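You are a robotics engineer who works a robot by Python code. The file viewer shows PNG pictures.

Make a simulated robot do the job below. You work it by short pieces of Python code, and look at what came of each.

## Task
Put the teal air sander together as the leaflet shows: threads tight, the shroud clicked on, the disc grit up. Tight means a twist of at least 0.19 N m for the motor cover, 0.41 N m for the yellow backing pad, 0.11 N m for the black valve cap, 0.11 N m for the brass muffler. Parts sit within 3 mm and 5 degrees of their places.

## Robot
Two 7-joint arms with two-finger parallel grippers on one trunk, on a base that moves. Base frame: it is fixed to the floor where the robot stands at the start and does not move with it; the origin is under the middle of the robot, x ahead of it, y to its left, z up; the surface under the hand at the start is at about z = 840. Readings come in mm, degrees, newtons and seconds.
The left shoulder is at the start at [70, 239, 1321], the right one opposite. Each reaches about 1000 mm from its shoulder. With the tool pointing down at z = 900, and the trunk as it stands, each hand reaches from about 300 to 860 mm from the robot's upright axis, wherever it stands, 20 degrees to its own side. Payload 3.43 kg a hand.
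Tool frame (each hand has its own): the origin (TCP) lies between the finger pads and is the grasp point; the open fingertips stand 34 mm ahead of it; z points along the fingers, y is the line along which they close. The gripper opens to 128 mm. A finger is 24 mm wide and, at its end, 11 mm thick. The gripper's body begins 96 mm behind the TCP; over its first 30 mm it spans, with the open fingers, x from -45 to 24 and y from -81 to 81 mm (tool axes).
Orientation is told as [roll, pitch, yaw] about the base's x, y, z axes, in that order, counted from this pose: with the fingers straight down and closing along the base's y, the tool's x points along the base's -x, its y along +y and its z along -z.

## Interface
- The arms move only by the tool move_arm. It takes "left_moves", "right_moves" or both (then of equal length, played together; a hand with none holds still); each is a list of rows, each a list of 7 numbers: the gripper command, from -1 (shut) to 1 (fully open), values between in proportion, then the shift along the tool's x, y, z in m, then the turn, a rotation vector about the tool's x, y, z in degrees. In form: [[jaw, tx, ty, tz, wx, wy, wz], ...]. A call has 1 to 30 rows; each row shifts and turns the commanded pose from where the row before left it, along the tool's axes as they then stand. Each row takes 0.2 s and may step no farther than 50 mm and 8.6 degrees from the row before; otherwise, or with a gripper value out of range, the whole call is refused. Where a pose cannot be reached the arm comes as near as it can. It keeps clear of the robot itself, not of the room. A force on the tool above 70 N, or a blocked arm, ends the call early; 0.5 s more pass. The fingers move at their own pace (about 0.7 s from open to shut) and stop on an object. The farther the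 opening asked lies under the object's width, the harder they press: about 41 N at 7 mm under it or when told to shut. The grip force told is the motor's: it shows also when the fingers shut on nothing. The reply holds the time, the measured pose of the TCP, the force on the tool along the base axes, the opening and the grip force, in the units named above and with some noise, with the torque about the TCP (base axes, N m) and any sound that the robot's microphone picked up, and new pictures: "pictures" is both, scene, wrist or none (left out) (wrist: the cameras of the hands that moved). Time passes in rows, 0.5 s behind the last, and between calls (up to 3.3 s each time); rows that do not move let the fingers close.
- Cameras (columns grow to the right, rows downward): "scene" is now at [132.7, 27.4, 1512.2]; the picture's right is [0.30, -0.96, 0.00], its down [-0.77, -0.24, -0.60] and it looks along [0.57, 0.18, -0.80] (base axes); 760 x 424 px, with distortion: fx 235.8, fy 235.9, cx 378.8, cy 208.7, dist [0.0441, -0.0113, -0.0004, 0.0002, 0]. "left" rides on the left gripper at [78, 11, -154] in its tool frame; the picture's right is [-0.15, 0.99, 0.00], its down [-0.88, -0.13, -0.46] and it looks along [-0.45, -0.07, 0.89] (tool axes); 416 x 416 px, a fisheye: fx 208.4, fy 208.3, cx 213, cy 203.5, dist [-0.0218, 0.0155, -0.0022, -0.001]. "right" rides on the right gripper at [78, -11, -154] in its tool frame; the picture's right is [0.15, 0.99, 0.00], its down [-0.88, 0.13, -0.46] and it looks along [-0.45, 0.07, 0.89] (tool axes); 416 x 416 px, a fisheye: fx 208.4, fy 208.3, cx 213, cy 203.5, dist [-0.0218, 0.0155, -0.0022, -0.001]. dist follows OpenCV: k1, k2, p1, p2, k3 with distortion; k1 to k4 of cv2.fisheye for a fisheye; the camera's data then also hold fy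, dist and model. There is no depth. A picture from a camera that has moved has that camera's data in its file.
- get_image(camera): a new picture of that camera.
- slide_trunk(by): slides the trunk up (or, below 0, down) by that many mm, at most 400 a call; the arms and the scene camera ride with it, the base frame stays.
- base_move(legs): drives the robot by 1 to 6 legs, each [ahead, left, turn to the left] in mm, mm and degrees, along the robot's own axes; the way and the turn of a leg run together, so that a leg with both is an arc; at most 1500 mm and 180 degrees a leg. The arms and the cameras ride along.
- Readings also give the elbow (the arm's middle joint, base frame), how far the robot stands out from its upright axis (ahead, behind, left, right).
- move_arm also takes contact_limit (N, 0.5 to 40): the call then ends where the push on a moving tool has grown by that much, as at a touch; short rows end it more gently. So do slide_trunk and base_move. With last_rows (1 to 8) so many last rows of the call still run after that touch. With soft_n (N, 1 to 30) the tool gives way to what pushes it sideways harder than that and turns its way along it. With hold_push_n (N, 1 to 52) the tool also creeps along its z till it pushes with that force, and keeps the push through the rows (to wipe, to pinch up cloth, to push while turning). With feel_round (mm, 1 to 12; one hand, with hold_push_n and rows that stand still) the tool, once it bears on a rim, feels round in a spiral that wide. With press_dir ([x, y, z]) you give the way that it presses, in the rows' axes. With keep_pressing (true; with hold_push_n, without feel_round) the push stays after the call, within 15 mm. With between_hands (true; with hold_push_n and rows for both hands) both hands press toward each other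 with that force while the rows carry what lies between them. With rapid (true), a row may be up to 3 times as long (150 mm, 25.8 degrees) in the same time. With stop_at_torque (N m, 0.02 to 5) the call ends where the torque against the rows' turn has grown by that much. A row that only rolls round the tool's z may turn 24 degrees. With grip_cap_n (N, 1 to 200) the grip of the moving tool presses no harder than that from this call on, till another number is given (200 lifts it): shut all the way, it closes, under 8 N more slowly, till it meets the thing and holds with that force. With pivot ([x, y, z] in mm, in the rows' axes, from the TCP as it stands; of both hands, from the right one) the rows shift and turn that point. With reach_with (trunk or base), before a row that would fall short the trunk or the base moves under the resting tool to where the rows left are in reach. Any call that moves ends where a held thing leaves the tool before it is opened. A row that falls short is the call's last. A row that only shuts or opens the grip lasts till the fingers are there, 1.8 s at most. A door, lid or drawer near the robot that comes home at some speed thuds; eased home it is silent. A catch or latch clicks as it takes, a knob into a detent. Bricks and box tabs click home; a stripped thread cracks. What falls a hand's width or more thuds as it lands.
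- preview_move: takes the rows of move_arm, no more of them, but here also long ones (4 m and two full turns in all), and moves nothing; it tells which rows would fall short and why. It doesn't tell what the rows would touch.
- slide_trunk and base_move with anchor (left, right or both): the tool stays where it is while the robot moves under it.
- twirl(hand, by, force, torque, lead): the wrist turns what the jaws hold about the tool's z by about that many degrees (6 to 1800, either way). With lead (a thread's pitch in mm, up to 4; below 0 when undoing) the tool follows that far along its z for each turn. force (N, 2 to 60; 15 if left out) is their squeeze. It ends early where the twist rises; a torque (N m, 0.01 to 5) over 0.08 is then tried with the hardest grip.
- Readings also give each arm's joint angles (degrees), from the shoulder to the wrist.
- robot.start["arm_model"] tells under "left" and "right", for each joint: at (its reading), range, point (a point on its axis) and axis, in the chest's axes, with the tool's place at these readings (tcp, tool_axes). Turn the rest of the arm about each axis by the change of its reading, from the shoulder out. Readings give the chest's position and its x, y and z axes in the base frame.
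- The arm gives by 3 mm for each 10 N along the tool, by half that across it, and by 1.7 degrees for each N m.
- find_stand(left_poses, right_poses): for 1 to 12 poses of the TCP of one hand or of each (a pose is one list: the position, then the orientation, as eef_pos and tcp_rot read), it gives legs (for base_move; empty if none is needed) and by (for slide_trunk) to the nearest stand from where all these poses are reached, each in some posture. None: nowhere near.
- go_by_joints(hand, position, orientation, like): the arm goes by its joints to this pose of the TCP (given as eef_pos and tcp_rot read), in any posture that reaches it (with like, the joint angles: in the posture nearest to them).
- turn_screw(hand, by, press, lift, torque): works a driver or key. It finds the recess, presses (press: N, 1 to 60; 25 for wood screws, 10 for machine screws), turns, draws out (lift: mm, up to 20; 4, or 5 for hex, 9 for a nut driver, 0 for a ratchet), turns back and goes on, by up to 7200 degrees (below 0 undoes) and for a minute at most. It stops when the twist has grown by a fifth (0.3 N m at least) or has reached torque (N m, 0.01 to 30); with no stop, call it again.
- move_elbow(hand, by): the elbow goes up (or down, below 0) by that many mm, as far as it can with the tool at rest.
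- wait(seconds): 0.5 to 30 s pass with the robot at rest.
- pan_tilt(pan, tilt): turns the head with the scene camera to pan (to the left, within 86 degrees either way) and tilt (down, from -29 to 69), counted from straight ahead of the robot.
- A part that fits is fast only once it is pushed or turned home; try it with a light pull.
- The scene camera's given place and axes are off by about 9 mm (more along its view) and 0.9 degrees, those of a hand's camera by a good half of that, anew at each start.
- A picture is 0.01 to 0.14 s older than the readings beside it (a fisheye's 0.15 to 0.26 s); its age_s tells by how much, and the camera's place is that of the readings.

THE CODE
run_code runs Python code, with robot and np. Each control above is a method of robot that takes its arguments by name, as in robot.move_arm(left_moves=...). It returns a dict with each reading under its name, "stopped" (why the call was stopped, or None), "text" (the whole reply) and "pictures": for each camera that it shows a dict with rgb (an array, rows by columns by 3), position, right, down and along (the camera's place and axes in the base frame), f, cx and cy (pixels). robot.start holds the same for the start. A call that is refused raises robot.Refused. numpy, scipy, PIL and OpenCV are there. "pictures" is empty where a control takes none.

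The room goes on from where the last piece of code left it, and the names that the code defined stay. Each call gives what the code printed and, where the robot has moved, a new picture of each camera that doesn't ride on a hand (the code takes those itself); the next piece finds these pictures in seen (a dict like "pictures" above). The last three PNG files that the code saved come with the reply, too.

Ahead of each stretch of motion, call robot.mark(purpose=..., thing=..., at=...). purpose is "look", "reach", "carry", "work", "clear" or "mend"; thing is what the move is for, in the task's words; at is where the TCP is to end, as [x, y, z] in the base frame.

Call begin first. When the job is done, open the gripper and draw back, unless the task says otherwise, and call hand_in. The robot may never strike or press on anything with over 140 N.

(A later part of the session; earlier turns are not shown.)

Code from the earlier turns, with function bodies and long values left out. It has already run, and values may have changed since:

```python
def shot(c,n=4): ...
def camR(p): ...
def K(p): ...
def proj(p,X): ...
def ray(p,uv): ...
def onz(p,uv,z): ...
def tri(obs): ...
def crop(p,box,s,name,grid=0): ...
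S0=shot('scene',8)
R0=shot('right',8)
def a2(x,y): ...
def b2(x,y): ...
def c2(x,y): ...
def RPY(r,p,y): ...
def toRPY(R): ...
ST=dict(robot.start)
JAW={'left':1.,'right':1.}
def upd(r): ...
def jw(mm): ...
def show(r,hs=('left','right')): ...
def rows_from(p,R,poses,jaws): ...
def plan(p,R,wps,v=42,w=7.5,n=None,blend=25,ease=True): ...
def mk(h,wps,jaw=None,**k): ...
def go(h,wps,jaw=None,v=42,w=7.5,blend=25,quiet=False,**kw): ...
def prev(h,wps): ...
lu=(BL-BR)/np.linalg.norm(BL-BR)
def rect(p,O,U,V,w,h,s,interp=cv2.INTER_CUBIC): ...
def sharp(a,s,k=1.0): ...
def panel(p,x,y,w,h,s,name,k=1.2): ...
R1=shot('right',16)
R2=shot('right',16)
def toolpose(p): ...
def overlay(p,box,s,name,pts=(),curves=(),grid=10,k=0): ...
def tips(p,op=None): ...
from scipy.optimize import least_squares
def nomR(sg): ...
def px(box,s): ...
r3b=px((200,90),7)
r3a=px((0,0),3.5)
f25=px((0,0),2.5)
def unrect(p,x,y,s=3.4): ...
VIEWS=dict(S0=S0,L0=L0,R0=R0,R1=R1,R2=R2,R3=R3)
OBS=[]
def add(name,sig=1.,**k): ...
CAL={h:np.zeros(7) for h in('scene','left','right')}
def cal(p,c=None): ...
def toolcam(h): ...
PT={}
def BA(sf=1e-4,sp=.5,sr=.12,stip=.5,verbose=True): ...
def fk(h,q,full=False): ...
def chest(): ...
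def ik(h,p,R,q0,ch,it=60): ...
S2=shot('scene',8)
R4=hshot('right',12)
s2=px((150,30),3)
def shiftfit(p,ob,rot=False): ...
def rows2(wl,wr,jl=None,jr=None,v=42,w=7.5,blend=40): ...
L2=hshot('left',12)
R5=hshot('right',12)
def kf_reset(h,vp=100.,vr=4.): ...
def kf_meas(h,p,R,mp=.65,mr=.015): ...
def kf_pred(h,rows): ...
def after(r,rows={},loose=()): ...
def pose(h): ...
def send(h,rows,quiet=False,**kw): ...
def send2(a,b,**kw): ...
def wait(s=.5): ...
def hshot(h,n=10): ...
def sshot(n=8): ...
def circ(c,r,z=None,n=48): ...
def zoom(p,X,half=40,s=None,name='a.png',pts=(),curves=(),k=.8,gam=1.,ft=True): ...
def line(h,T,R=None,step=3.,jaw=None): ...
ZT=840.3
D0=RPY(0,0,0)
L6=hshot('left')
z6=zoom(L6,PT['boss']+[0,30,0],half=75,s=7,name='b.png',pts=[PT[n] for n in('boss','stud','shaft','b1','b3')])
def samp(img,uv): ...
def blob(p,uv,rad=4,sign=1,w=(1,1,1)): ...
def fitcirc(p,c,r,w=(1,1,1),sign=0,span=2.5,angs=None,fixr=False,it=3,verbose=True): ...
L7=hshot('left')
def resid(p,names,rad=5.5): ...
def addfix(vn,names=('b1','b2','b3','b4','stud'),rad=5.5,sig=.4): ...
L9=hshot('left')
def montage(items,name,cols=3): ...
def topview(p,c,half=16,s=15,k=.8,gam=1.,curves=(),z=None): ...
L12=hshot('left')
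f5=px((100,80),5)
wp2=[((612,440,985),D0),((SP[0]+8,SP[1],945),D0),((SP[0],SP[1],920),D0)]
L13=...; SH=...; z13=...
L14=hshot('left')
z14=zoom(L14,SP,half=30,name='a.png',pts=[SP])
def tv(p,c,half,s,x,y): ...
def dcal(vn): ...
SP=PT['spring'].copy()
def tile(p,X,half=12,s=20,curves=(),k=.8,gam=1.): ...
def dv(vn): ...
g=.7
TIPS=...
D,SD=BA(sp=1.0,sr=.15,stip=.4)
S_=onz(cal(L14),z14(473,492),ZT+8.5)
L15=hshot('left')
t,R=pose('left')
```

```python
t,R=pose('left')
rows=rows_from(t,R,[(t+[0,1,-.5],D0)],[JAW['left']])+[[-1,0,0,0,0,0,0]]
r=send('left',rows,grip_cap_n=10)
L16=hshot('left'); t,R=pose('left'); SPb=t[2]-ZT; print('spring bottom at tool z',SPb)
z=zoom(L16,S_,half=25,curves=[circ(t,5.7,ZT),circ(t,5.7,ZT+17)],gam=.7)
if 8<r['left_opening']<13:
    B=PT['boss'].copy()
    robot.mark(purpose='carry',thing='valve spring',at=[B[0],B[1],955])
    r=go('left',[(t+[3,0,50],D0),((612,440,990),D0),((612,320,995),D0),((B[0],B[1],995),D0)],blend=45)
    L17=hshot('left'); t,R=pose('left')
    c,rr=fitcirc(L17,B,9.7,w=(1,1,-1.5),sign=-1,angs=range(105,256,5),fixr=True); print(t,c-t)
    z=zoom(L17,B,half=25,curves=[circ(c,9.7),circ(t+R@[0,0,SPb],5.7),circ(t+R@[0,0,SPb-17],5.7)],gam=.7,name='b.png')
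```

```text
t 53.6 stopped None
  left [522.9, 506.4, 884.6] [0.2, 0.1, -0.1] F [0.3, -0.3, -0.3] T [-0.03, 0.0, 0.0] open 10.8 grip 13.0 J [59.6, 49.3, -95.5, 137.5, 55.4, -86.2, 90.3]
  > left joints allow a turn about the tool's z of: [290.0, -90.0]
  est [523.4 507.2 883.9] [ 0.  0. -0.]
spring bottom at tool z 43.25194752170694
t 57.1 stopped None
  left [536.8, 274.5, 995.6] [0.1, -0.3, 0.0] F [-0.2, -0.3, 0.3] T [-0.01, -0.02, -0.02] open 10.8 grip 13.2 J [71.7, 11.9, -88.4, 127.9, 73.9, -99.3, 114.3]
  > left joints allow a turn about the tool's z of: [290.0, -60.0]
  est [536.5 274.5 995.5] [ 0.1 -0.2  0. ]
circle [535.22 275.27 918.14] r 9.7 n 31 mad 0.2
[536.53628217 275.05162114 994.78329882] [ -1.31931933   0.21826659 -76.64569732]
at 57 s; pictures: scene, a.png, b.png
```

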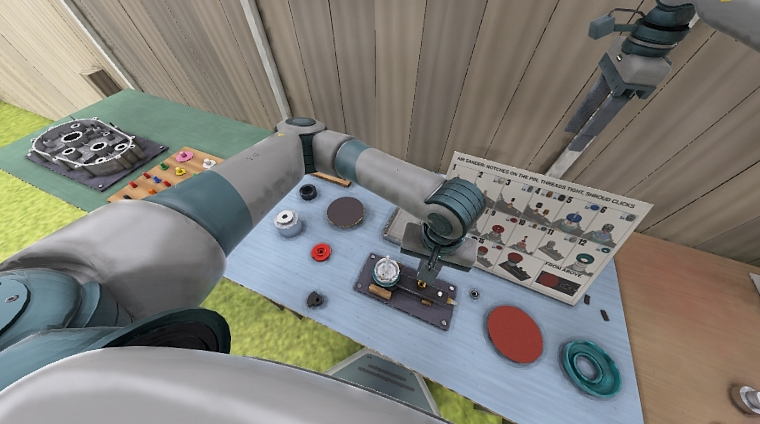

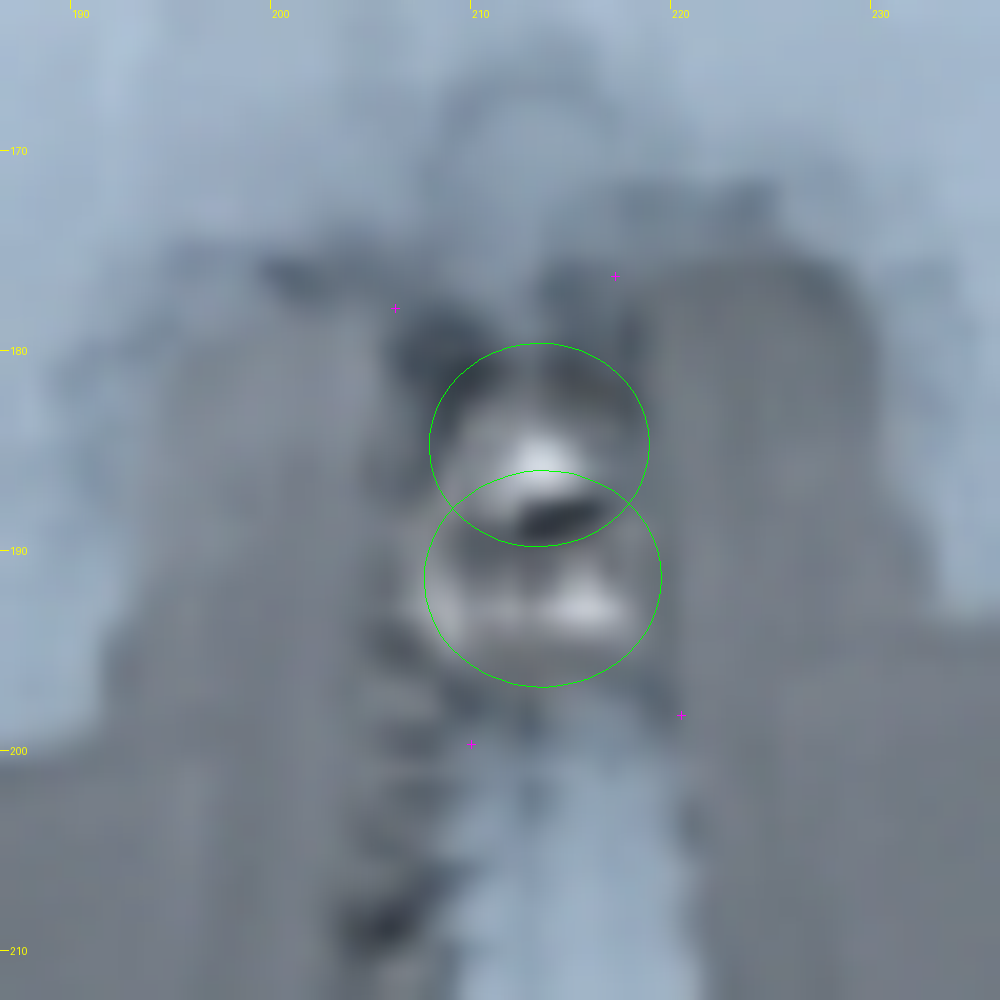

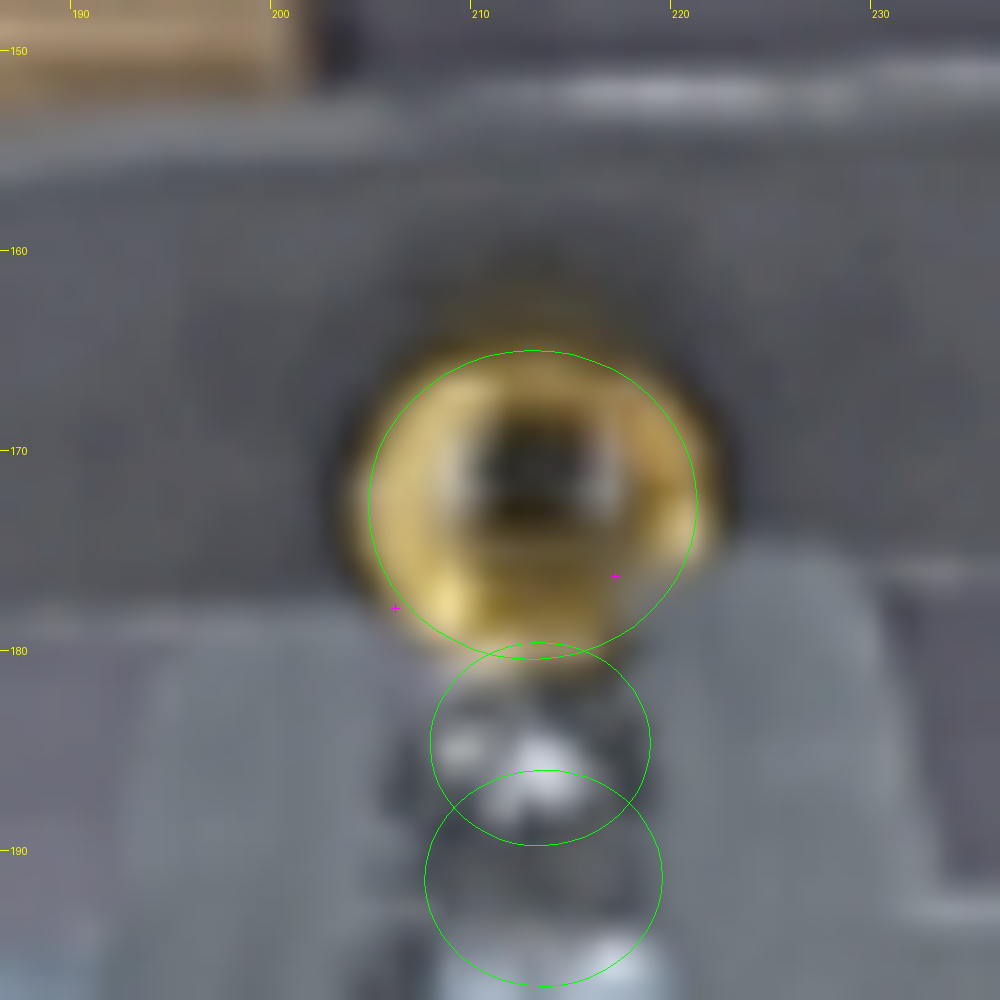

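```python
def locate(p,names=('b1','b2','b3','b4','stud'),rad=6,verbose=True):
    """shift of the fixture as this picture shows it (add it to PT to get reading coordinates)"""
    q=cal(p); ob={}
    for n in names:
        u=proj(q,PT[n])[0]; b=blob(p,u,rad)
        if np.linalg.norm(b-u)<3.5: ob[n]=b
    f=lambda x:np.r_[((proj(q,[PT[n]+x for n in ob])-np.array(list(ob.values())))/.35).ravel(),x/[2,2,.8]]
    s=least_squares(f,np.zeros(3),loss='soft_l1')
    if verbose: print('shift',s.x.round(2),list(ob),(s.fun[:-3]*.35).round(1))
    return s.x
for vn in('L9','L11','L12','L17'):
    p=globals()[vn]; d=locate(p,('b1','b2','b3','stud')); print(vn,'boss-tool',(B+d-toolpose(p)[0]).round(2))
r=go('left',[((535.6,275.3,965),D0)],v=14)
L18=hshot('left'); t,R=pose('left'); d=locate(L18,('b1','b2','b3','stud')); print(t,B+d-t)
z=zoom(L18,B,half=25,curves=[circ(B+d,10),circ(t+R@[0,0,SPb],5.7)],gam=.7,name='b.png')
```

```text
shift [ 0.46 -0.05 -0.53] ['b1', 'b2', 'b3', 'stud'] [-0.1  0.1  0.4  0.1  0.  -0.4 -0.1  0. ]
L9 boss-tool [  1.59  -0.28 -36.66]
shift [-0.05  0.75 -0.  ] ['b1', 'b2', 'b3', 'stud'] [-0.3  0.   0.   0.2 -0.1 -0.2  0.2 -0. ]
L11 boss-tool [ -0.2    1.39 -35.2 ]
shift [-0.13  1.49  0.52] ['b1', 'b2', 'b3', 'stud'] [ 0.1 -0.3 -0.4  0.1 -0.2  0.1  0.2  0. ]
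L12 boss-tool [ -0.04   1.65 -35.1 ]
shift [0.06 1.34 1.9 ] ['b1', 'b2', 'b3', 'stud'] [ 0.1 -0.3 -0.8  0.4  0.  -0.3  0.1  0.1]
L17 boss-tool [ -0.91   0.71 -74.75]
t 58.4 stopped None
  left [535.4, 272.8, 964.5] [0.1, -0.3, 0.0] F [0.3, 0.1, -0.5] T [-0.01, 0.01, -0.01] open 10.8 grip 12.7 J [69.1, 12.2, -91.1, 126.4, 69.8, -97.8, 112.9]
  > left joints allow a turn about the tool's z of: [290.0, -60.0]
  est [535.5 274.4 964.8] [ 0.  -0.1  0. ]
shift [-0.74  1.03  1.54] ['b1', 'b2', 'b3', 'stud'] [-0.1 -0.5 -0.5  0.4  0.2 -3.1  0.1  0.5]
[535.31474178 274.43205103 964.38765206] [ -0.48980061   1.0244837  -44.70665955]
at 58 s; pictures: scene, b.png
```

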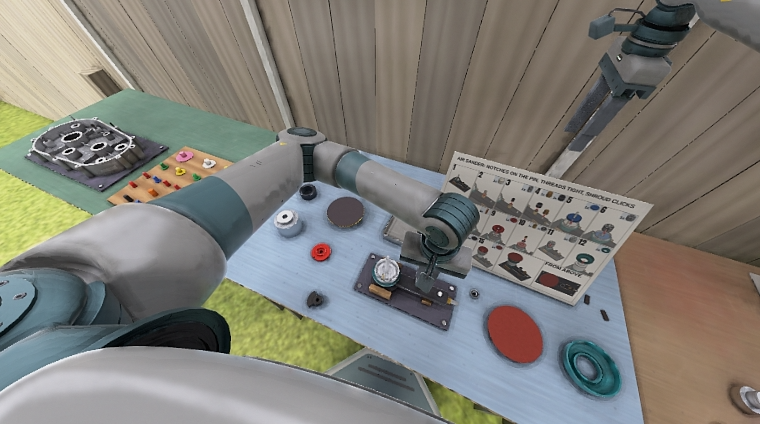

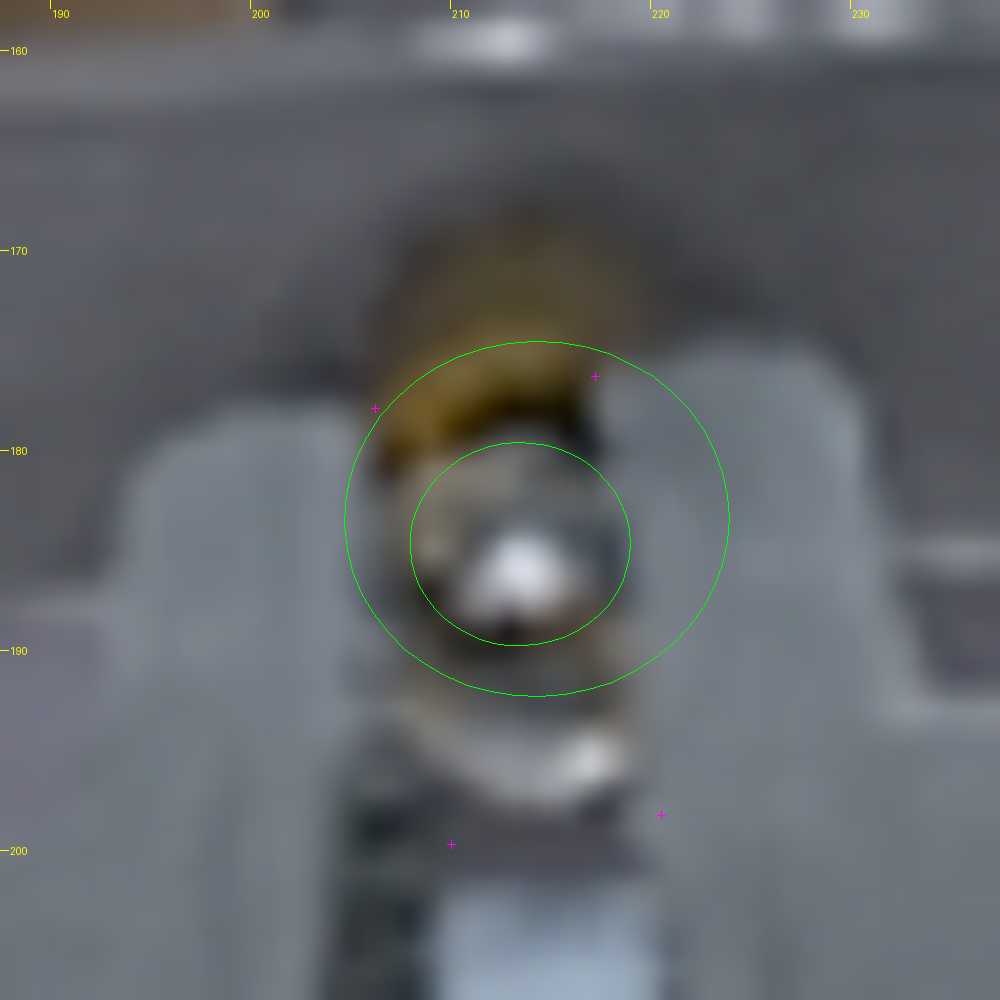

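```python
t,R=pose('left')
ps=[t+[-.5,.8,-.5]]+[t+[-.5,.8,-.5-1.0*i] for i in range(1,12)]
r=send('left',rows_from(t,R,[(p,R) for p in ps],[-1]*len(ps)),contact_limit=3)
L19=hshot('left'); t,R=pose('left'); d=locate(L19,('b1','b2','stud')); print(t,B+d-t)
z=zoom(L19,B,half=25,curves=[circ(B+d,10),circ(t+R@[0,0,SPb],5.7)],gam=.7,name='b.png')
```

```text
t 61.0 stopped None
  left [535.3, 274.4, 954.6] [0.1, -0.3, 0.0] F [-1.3, 0.2, 1.8] T [-0.02, 0.01, 0.01] open 10.8 grip 13.2 J [68.2, 12.5, -91.9, 125.9, 68.4, -97.2, 112.3]
  > left joints allow a turn about the tool's z of: [290.0, -70.0]
  est [534.9 275.  953.3] [ 0.1 -0.1 -0. ]
shift [-0.17  0.89 -1.03] ['b1', 'b2', 'stud'] [-0.3 -0.   0.2  0.1  0.  -0. ]
[534.92431571 275.09726421 953.09749408] [  0.47157711   0.21718108 -35.99388304]
at 61 s; pictures: scene, b.png
```

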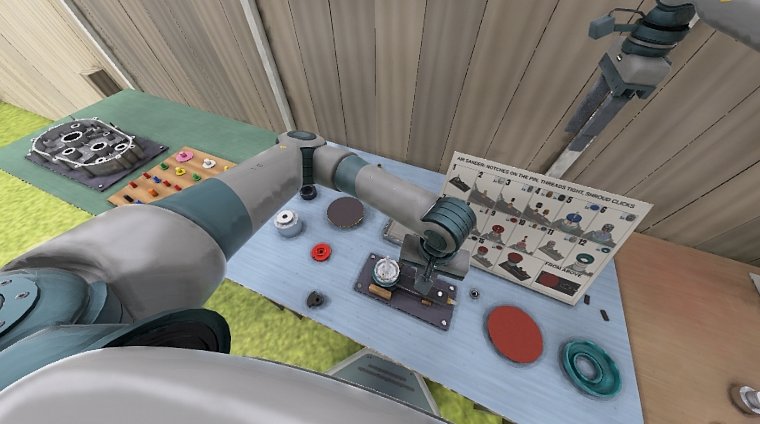

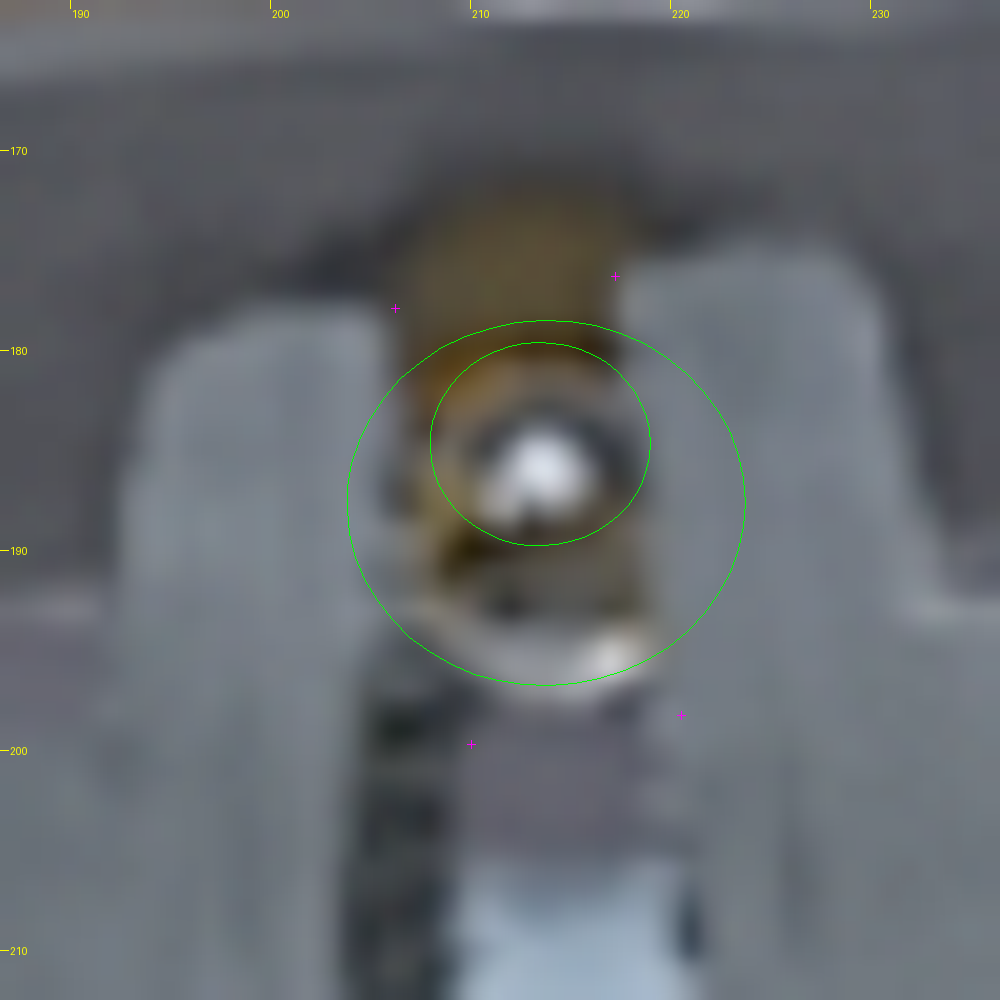

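```python
t,R=pose('left')
robot.mark(purpose='clear',thing='valve spring',at=[612,330,995])
rows=[[jw(22),0,0,0,0,0,0]]
rows+=rows_from(t,R,*(lambda ps:(ps,[jw(22)]*len(ps)))(plan(t,R,[(t+[0,0,35],D0),((612,325,995),D0)],v=30)))
r=send('left',rows)
L20=hshot('left')
z=zoom(L20,B,half=25,curves=[circ(B,10),circ(B,5.7,B[2]+8)],gam=.8,name='a.png')
# forearm clearance over the leaflet for the cap
CAPP=PT['cap'].copy(); print(CAPP,PT['muff'],PT['rotor'])
q5=cal(R5)
print('cap',onz(q5,r3a(803,505),ZT+18))
TL=tri([(cal(S0),a2(170,72)),(cal(S2),s2(918,363)),(cal(R2),f25(642,650)),(cal(R1),f25(921,574))]); print(TL)
TR=tri([(cal(S0),a2(1120,312)),(cal(R2),f25(58,545)),(cal(R0),c2(95,745))]); print(TR)
for uv in[(1063,50),(1000,270),(935,510),(808,851)]: print('table back',onz(q5,r3a(*uv),ZT).round())
for uv in[(800,147),(645,701)]: print('stand back',onz(q5,r3a(*uv),ZT).round())
for uv in[(1105,10),(1045,190),(975,355),(935,513)]: print('fence foot',onz(q5,r3a(*uv),0).round())
```

```text
t 63.2 stopped None
  left [611.8, 325.4, 996.2] [0.0, 0.3, 0.2] F [-0.3, 0.7, 0.6] T [0.0, -0.01, 0.0] open 21.5 grip 0.0 J [74.0, 21.5, -86.6, 121.9, 76.0, -95.6, 99.5]
  > left joints allow a turn about the tool's z of: [270.0, -80.0]
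  est [611.9 325.2 995.5] [-0.   0.1  0.1]
[914.8806075   21.5145088  849.38810583] [ 896.33303115 -185.54102537  848.69366802] [ 832.20771459 -203.92925291  865.26735125]
cap [912.44217299  21.4840086  858.3       ]
(array([ 833.24332837,  275.64580542, 1105.89829202]), [array([ 0.22, -0.13]), array([-0.06, -0.09]), array([-0.21,  0.22]), array([ 0.49, -0.39])])
(array([ 763.25216581, -132.06695171, 1096.45127317]), [array([-4.68,  5.6 ]), array([-5.49, -3.58]), array([-1.07, 10.49])])
table back [1042.  405.  840.]
table back [1020.  212.  840.]
table back [1007.   31.  840.]
table back [ 972. -274.  840.]
stand back [873. 269. 840.]
stand back [ 821. -148.  840.]
fence foot [1430. 1048.    0.]
fence foot [1350.  573.    0.]
fence foot [1271.  209.    0.]
fence foot [1257. -107.    0.]
at 63 s; pictures: scene, a.png
```

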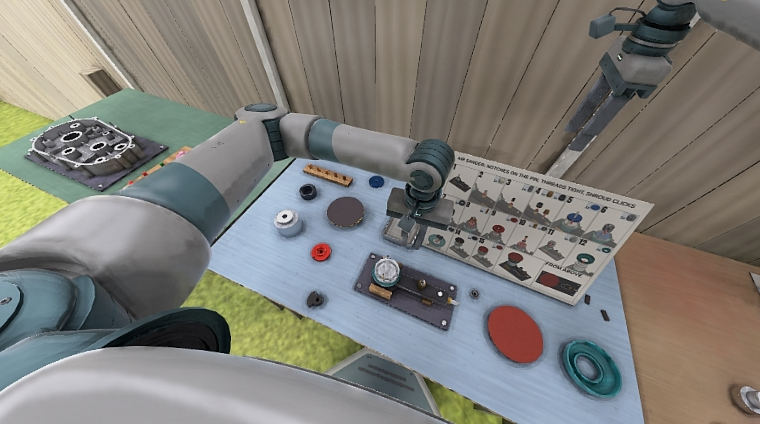

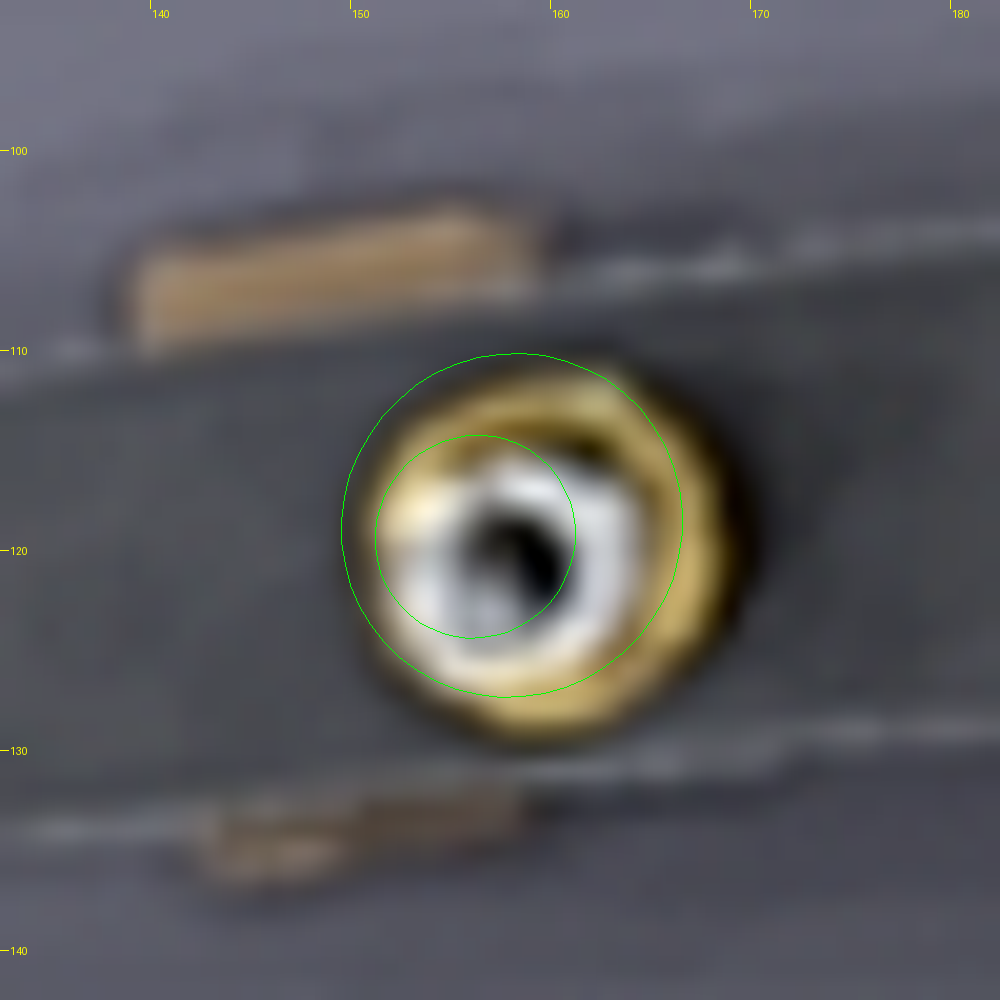

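```python
TLp=np.array([833.,275.6,1106]); TRp=TLp-lu*421
def armpts(h,q):
    c,C=chest(); _,_,pts,_=fk(h,q,True); return c+pts@C.T+np.array([3,3,-3])
def clear_leaf(h,q):
    P_=armpts(h,q); seg=np.r_[np.linspace(P_[1],P_[3],20),np.linspace(P_[3],P_[4],8),np.linspace(P_[4],P_[5],20)]
    E=np.linspace(TLp,TRp,80); return np.linalg.norm(seg[:,None]-E[None],axis=2).min()
def swivel(h,q,dz):
    q=np.array(q,float); p,R=fk(h,q); c,C=chest(); z0=armpts(h,q)[3,2]
    for i in range(200):
        a,A,pts,axs=fk(h,q,True); J=np.r_[np.cross(axs,a-pts).T,axs.T*300]; n=np.linalg.svd(J)[2][-1]
        g=(armpts(h,q+n*.1)[3,2]-armpts(h,q)[3,2])/.1; e=z0+dz-armpts(h,q)[3,2]
        if abs(e)<1 or abs(g)<.05: break
        q=q+n*np.clip(e/g,-2,2); q,_=ik(h,c+C@p,C@R,q,(c,C))
    return q
q0=np.array(ST['right_joint angles']); print(ST['right_elbow'],armpts('right',q0)[3])
for dz in(0,80,140,190):
    q=swivel('right',q0,dz); print(dz,q.round(),armpts('right',q)[3].round())
    for z_ in(1100,1000,940,880):
        q,e=ik('right',[913,21.5,z_],RPY(0,0,-97),q,chest())
    print('   ->',q.round(),round(e,1),armpts('right',q)[3].round(),clear_leaf('right',q).round())
```

```text
[599.5, -164.4, 1386.0] [ 603.07641211 -166.09608943 1381.11286817]
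0 [100.  36. -89.  78. -84.  98. -47.] [ 603. -166. 1381.]
   -> [ 75.  27. -95.  57. -95.  73. -52.] 0.1 [ 623. -111. 1213.] 48.0
80 [ 115.   33. -115.   78.  -68.   83.  -51.] [ 589. -152. 1460.]
   -> [  85.   24. -120.   57.  -75.   61.  -54.] 0.2 [ 640.  -95. 1268.] 71.0
140 [ 125.   27. -137.   78.  -52.   72.  -58.] [ 578. -116. 1521.]
   -> [  92.   20. -139.   57.  -57.   53.  -58.] 0.2 [ 652.  -68. 1304.] 83.0
190 [ 129.   21. -148.   78.  -42.   66.  -64.] [ 573.  -84. 1550.]
   -> [  94.   17. -146.   57.  -49.   49.  -61.] 0.2 [ 656.  -53. 1315.] 85.0
at 63 s; pictures: none, as the robot has not moved
```

```python
BP=PT['blue'].copy(); BP[2]=ZT+6
c,rr=fitcirc(L2,BP,27,w=(1,.3,0),sign=1,span=5); BP=c
montage([topview(L2,BP,half=35,s=10,curves=[circ(BP,rr)]),topview(L13,[SH[0],SH[1],920],half=42,s=8.3)],'a.png')
robot.mark(purpose='reach',thing='black valve cap',at=[913,21.5,882])
r=after(robot.move_elbow(hand='right',by=115)); show(r,('right',)); print(r['right_elbow'])
```

```text
circle [901.22 514.46 846.3 ] r 30.21 n 58 mad 0.26
t 64.9 stopped None
  right [868.9, 36.6, 1200.7] [0.2, -0.1, -90.0] F [-0.6, 0.1, -0.4] T [0.03, 0.01, 0.01] open 60.1 grip 0.0 J [120.7, 29.6, -128.1, 78.0, -59.1, 76.4, -54.2]
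[578.2, -132.3, 1500.6]
at 65 s; pictures: scene, a.png
```

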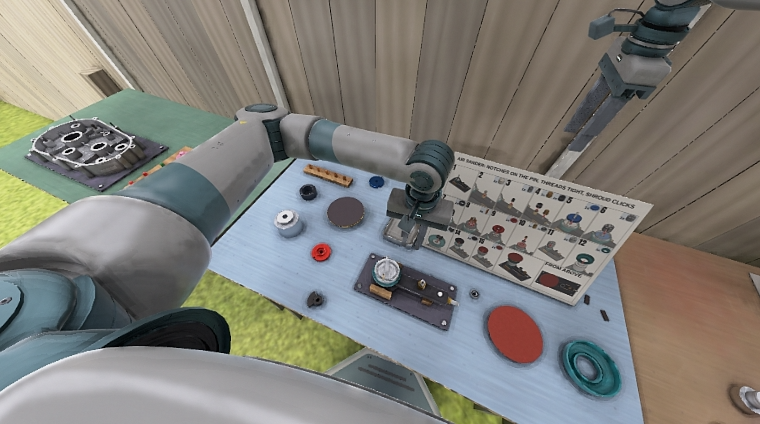

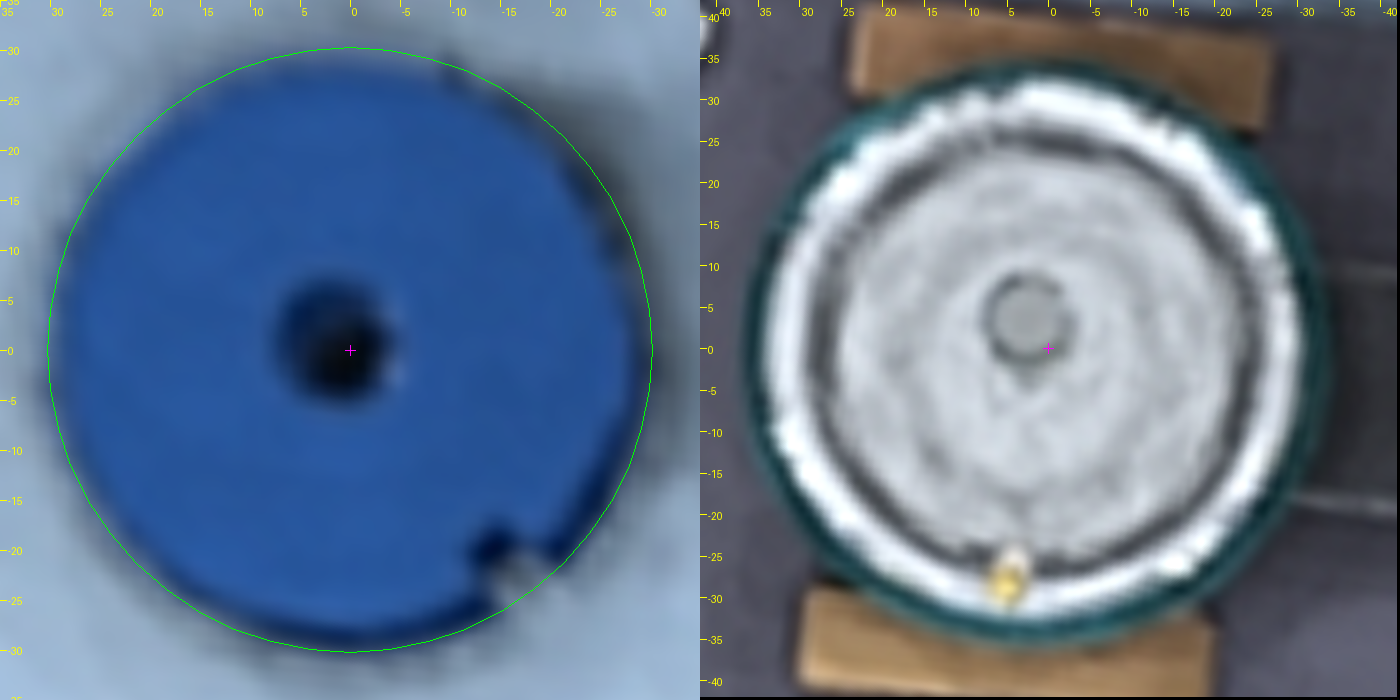

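```python
a,b=rows2([((700,425,1000),RPY(0,0,15)),((902,515.5,935),RPY(0,0,43))],[((925,22,1170),RPY(0,0,-97)),((925,22,990),RPY(0,0,-97))],jl=jw(80),jr=jw(50))
print(robot.preview_move(left_moves=a,right_moves=b)['text'])
r=send2(a,b); print(r['right_elbow'],clear_leaf('right',r['right_joint angles']))
R6=hshot('right'); L21=hshot('left')
crop(R6,(0,0,416,300),3,'a.png',20); crop(L21,(0,0,416,300),3,'b.png',20)
z=zoom(R6,[912.4,21.5,858],half=25,name='c.png',gam=.6)
```

```text
every row is in reach
t 68.1 stopped None
  left [901.9, 517.1, 934.4] [0.2, 0.0, 42.9] F [0.5, 1.1, 0.6] T [0.0, -0.01, 0.02] open 80.3 grip 0.1 J [73.0, 26.9, -80.7, 66.3, 75.3, -85.2, 81.7]
  right [925.8, 23.6, 991.8] [0.0, -0.1, -97.1] F [0.6, -0.4, 0.0] T [0.0, -0.02, -0.01] open 50.0 grip 0.0 J [96.8, 26.1, -123.0, 62.1, -69.5, 66.9, -52.9]
  > left joints allow a turn about the tool's z of: [250.0, -90.0]
  > right joints allow a turn about the tool's z of: [230.0, -120.0]
[633.2, -106.3, 1352.0] 164.03589449263063
at 68 s; pictures: scene, a.png, b.png, c.png
```

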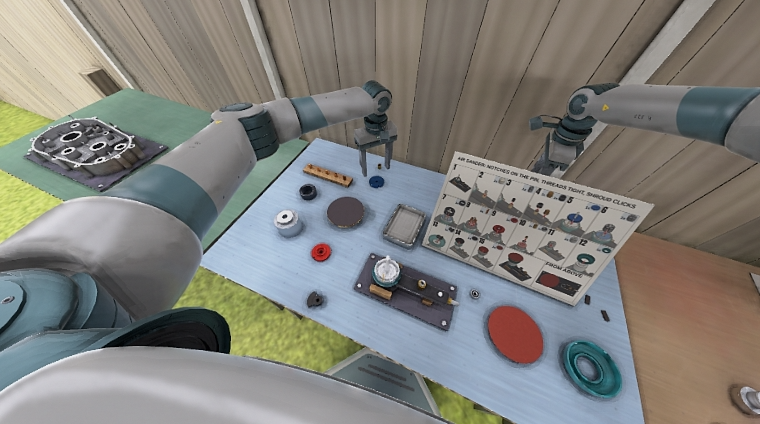

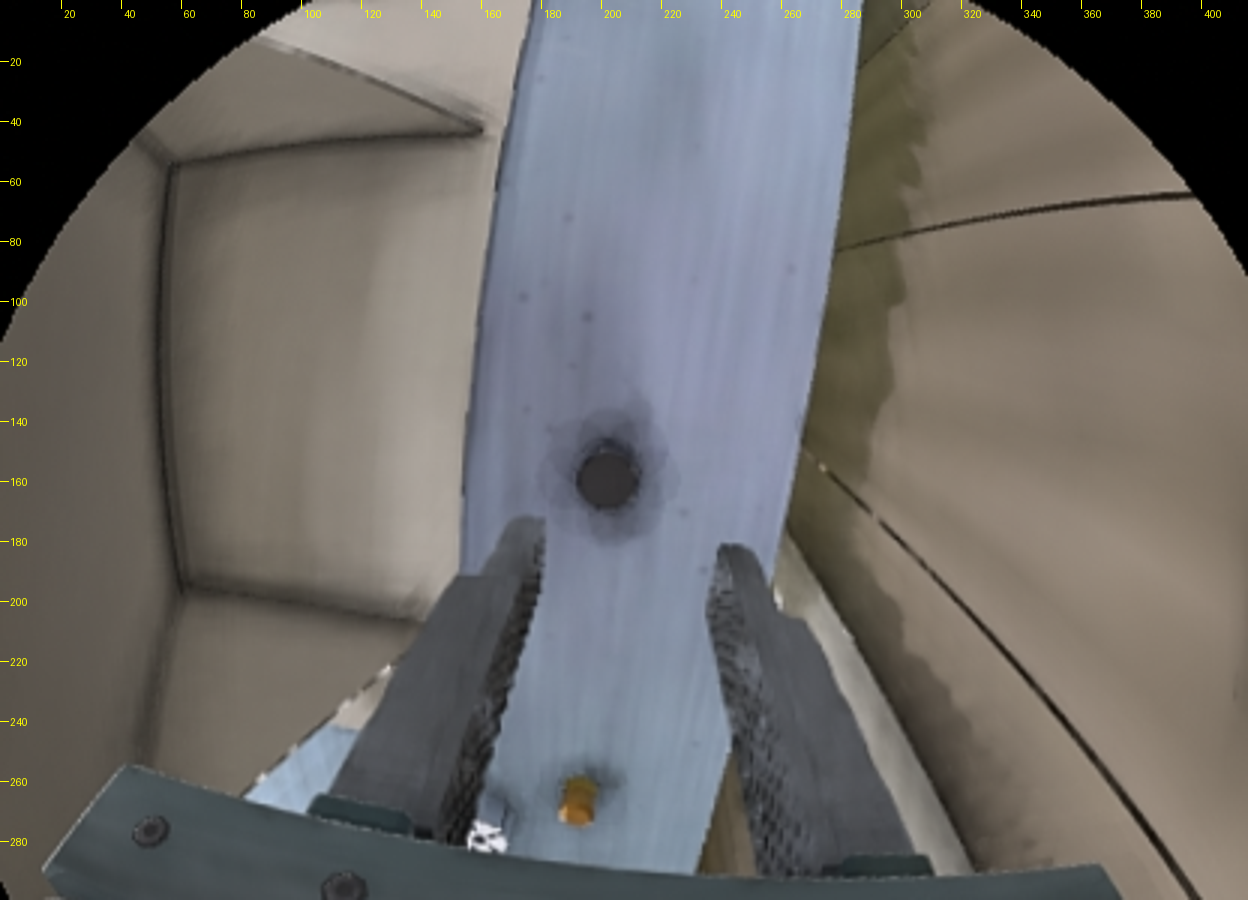

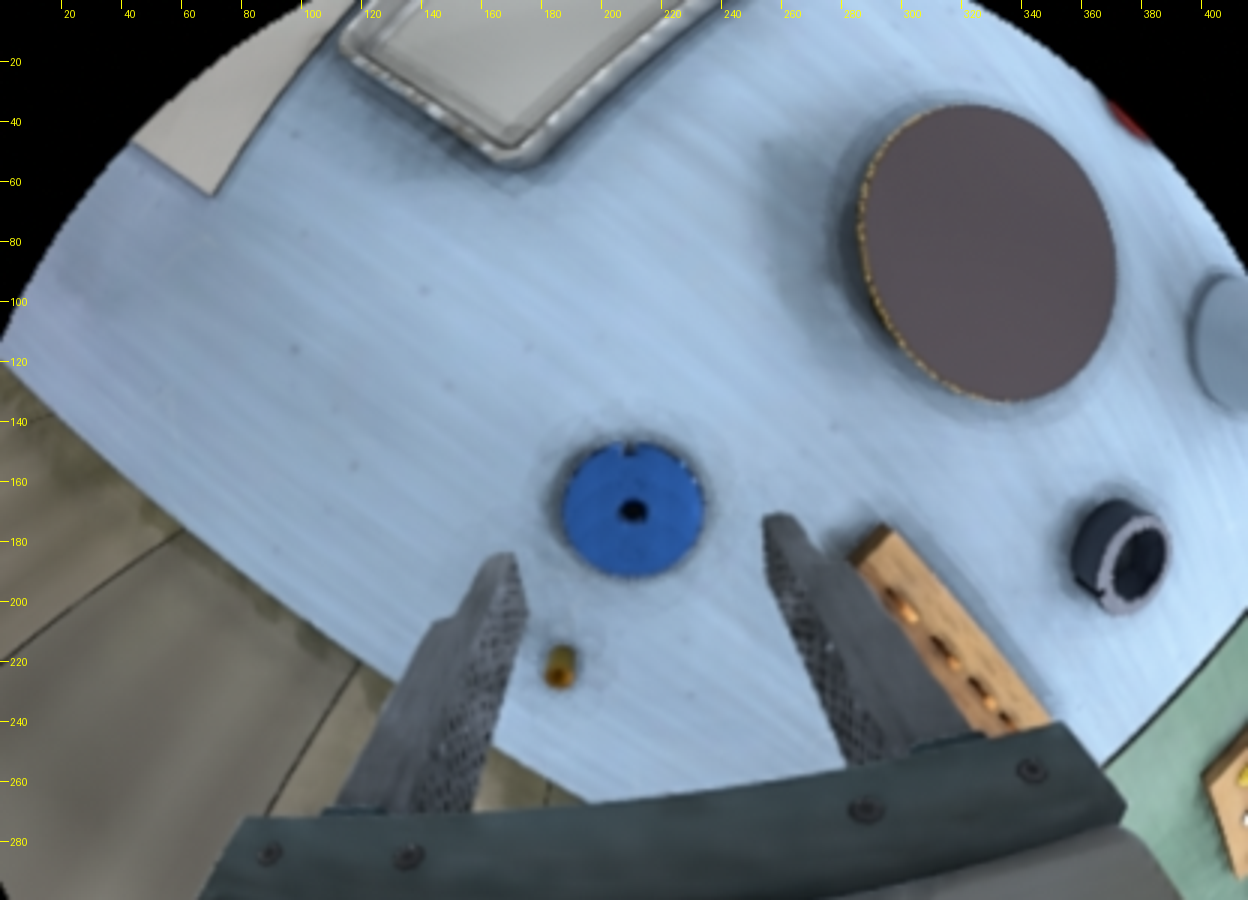

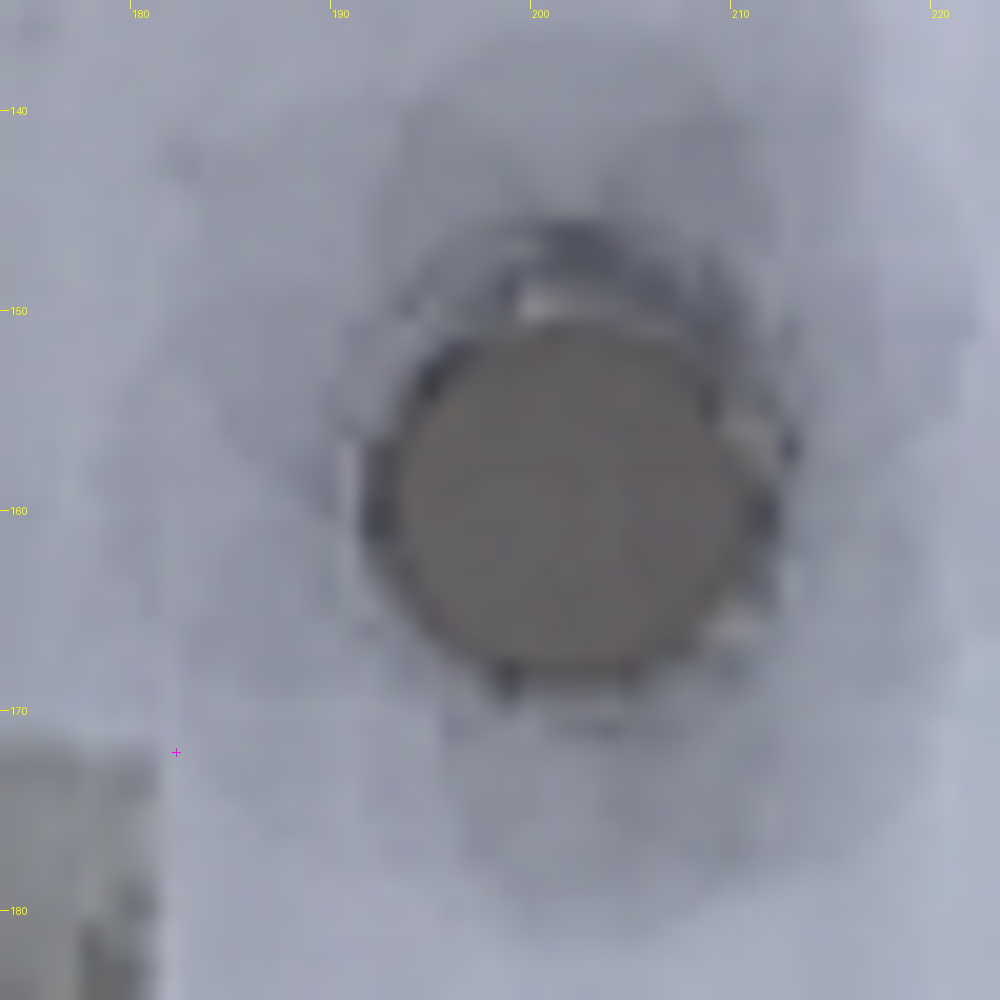

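```python
c,rr=fitcirc(R6,[912.4,21.5,860],14,sign=1,span=3); CP=c
montage([tile(L2,CP,half=16,s=15,gam=.6,curves=[circ(CP,14,ZT),circ(CP,14,ZT+20)]),tile(R6,CP,half=16,s=15,gam=.6,curves=[circ(CP,14,ZT),circ(CP,14,ZT+20)]),tile(R6,PT['muff'],half=16,s=15,curves=[circ(PT['muff'],10,ZT),circ(PT['muff'],10,ZT+25)])],'a.png')
q=np.array(ST['right_joint angles'])
for z_ in(950,920,884):
    q,e=ik('right',[CP[0],CP[1],z_],RPY(0,0,-97),q,chest()); print(z_,q.round(),clear_leaf('right',q))
```

```text
circle [914.48  22.52 860.  ] r 13.2 n 55 mad 0.28
950 [  94.   26. -124.   62.  -71.   64.  -52.] 127.56344159511205
920 [  91.   25. -124.   60.  -71.   62.  -53.] 104.48205234054997
884 [  87.   24. -124.   57.  -71.   60.  -54.] 77.56705850997683
at 68 s; pictures: t.png, a.png
```

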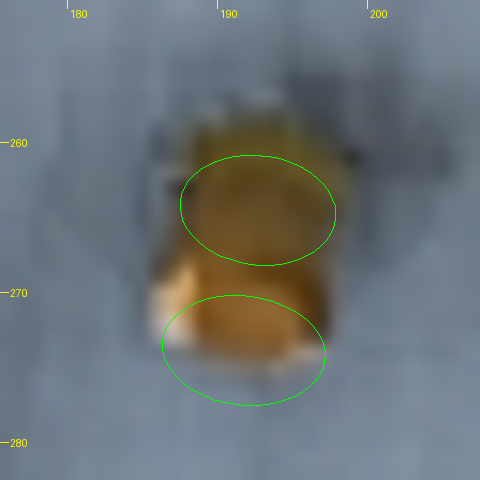

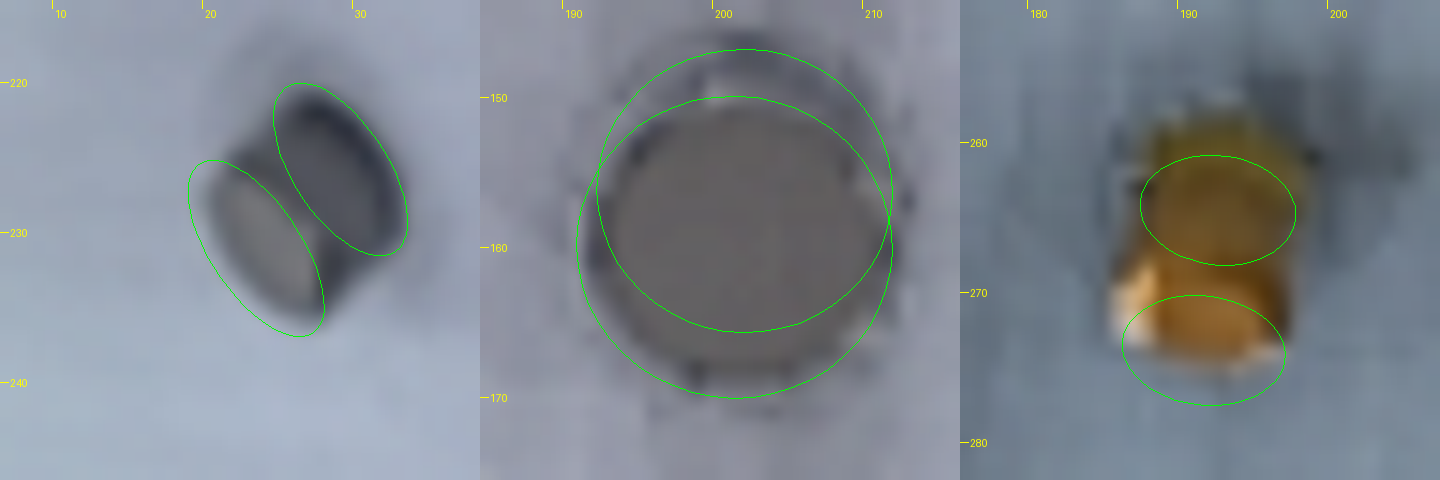

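```python
Rc=RPY(0,0,-97)
r=go('right',[((CP[0],CP[1],905),Rc)],jaw=jw(45),v=25); print(r['right_elbow'],clear_leaf('right',r['right_joint angles']))
R7=hshot('right'); t,R=pose('right')
c,rr=fitcirc(R7,CP,13,sign=1,span=2.5); print(c-t)
z=zoom(R7,CP,half=35,gam=.6,curves=[circ(c,rr),circ(c,rr,ZT)])
```

```text
t 69.5 stopped None
  right [914.0, 22.4, 904.5] [-0.1, -0.1, -97.1] F [-0.6, -0.3, 0.1] T [0.01, -0.04, 0.0] open 44.9 grip 0.1 J [89.4, 25.0, -124.2, 59.6, -71.5, 60.4, -53.1]
  > right joints allow a turn about the tool's z of: [230.0, -120.0]
  est [914.3  22.5 904.8] [ -0.  -0. -97.]
[635.5, -100.4, 1302.0] 94.42802290896296
circle [914.75  24.46 860.  ] r 12.99 n 55 mad 0.28
[  0.77088306   2.43159629 -44.89760694]
at 70 s; pictures: scene, a.png
```

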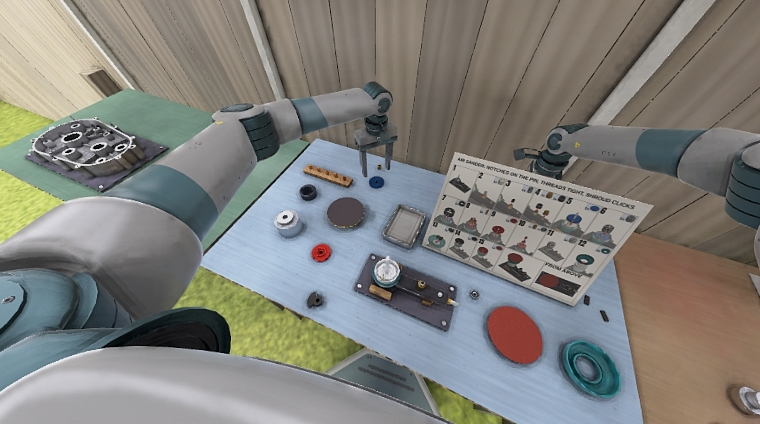

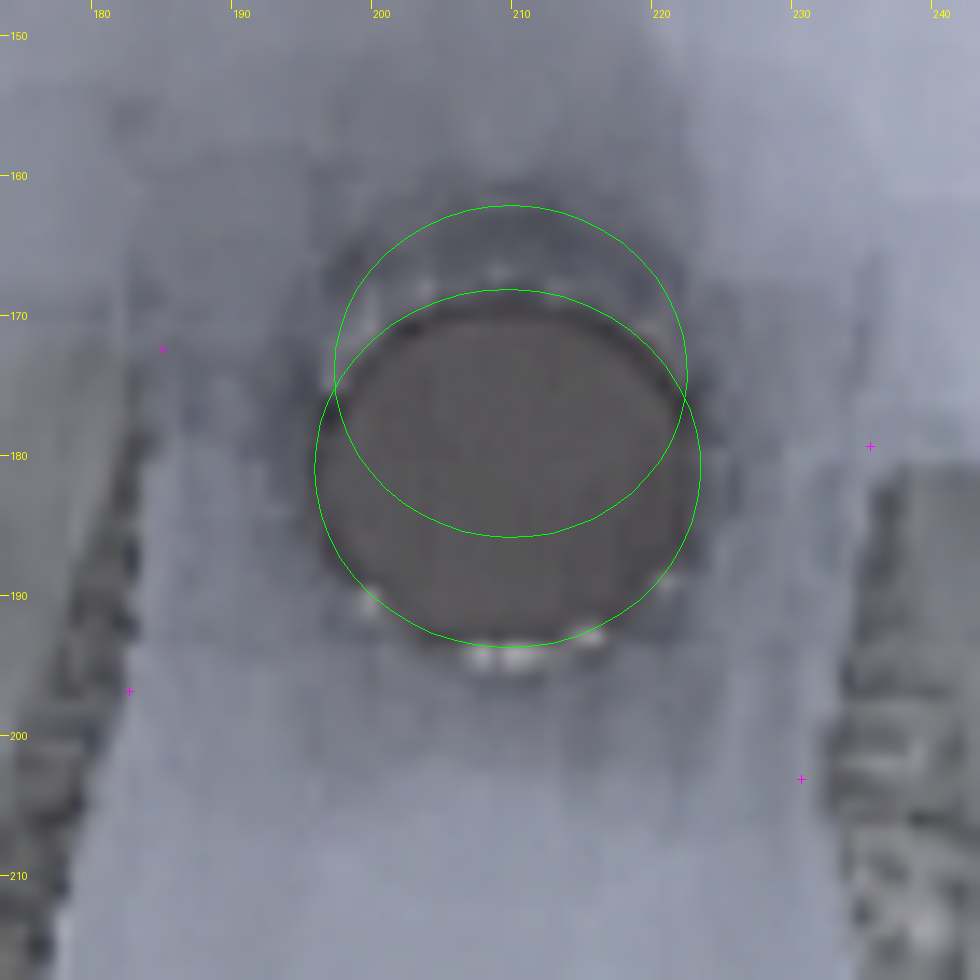

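```python
r=go('right',[((914.7,23.8,880),Rc)],v=14); print(clear_leaf('right',r['right_joint angles']))
R8=hshot('right'); t,R=pose('right')
c,rr=fitcirc(R8,CP,13,sign=1,span=2.5); print(c-t)
z=zoom(R8,CP,half=35,gam=.6,curves=[circ(c,rr),circ(c,rr,ZT)])
r=send('right',[[-1,0,0,0,0,0,0]],grip_cap_n=30)
R9=hshot('right'); t,R=pose('right')
z=zoom(R9,CP,half=35,gam=.6,curves=[circ(t,13,860),circ(t,13,ZT)],name='b.png')
```

```text
t 70.6 stopped None
  right [916.5, 23.8, 880.2] [-0.1, 0.0, -97.1] F [-0.6, -0.1, -1.5] T [0.02, 0.03, -0.03] open 44.9 grip 0.1 J [86.8, 23.8, -123.8, 56.9, -71.8, 59.2, -54.0]
  > right joints allow a turn about the tool's z of: [230.0, -110.0]
  est [915.2  23.8 880.1] [ -0.   0. -97.]
76.77613640660876
circle [915.08  24.18 860.  ] r 13.35 n 54 mad 0.17
[  0.01045811   0.3227479  -20.05133905]
t 71.6 stopped None
  right [915.8, 22.9, 880.8] [-0.2, 0.0, -96.8] F [-0.3, 0.9, 0.3] T [0.0, -0.01, 0.05] open 25.5 grip 27.4 J [86.6, 23.7, -123.7, 56.5, -71.6, 59.4, -54.4]
  > right joints allow a turn about the tool's z of: [230.0, -110.0]
  est [915.2  23.7 880.2] [ -0.1   0.  -97. ]
at 72 s; pictures: scene, a.png, b.png
```

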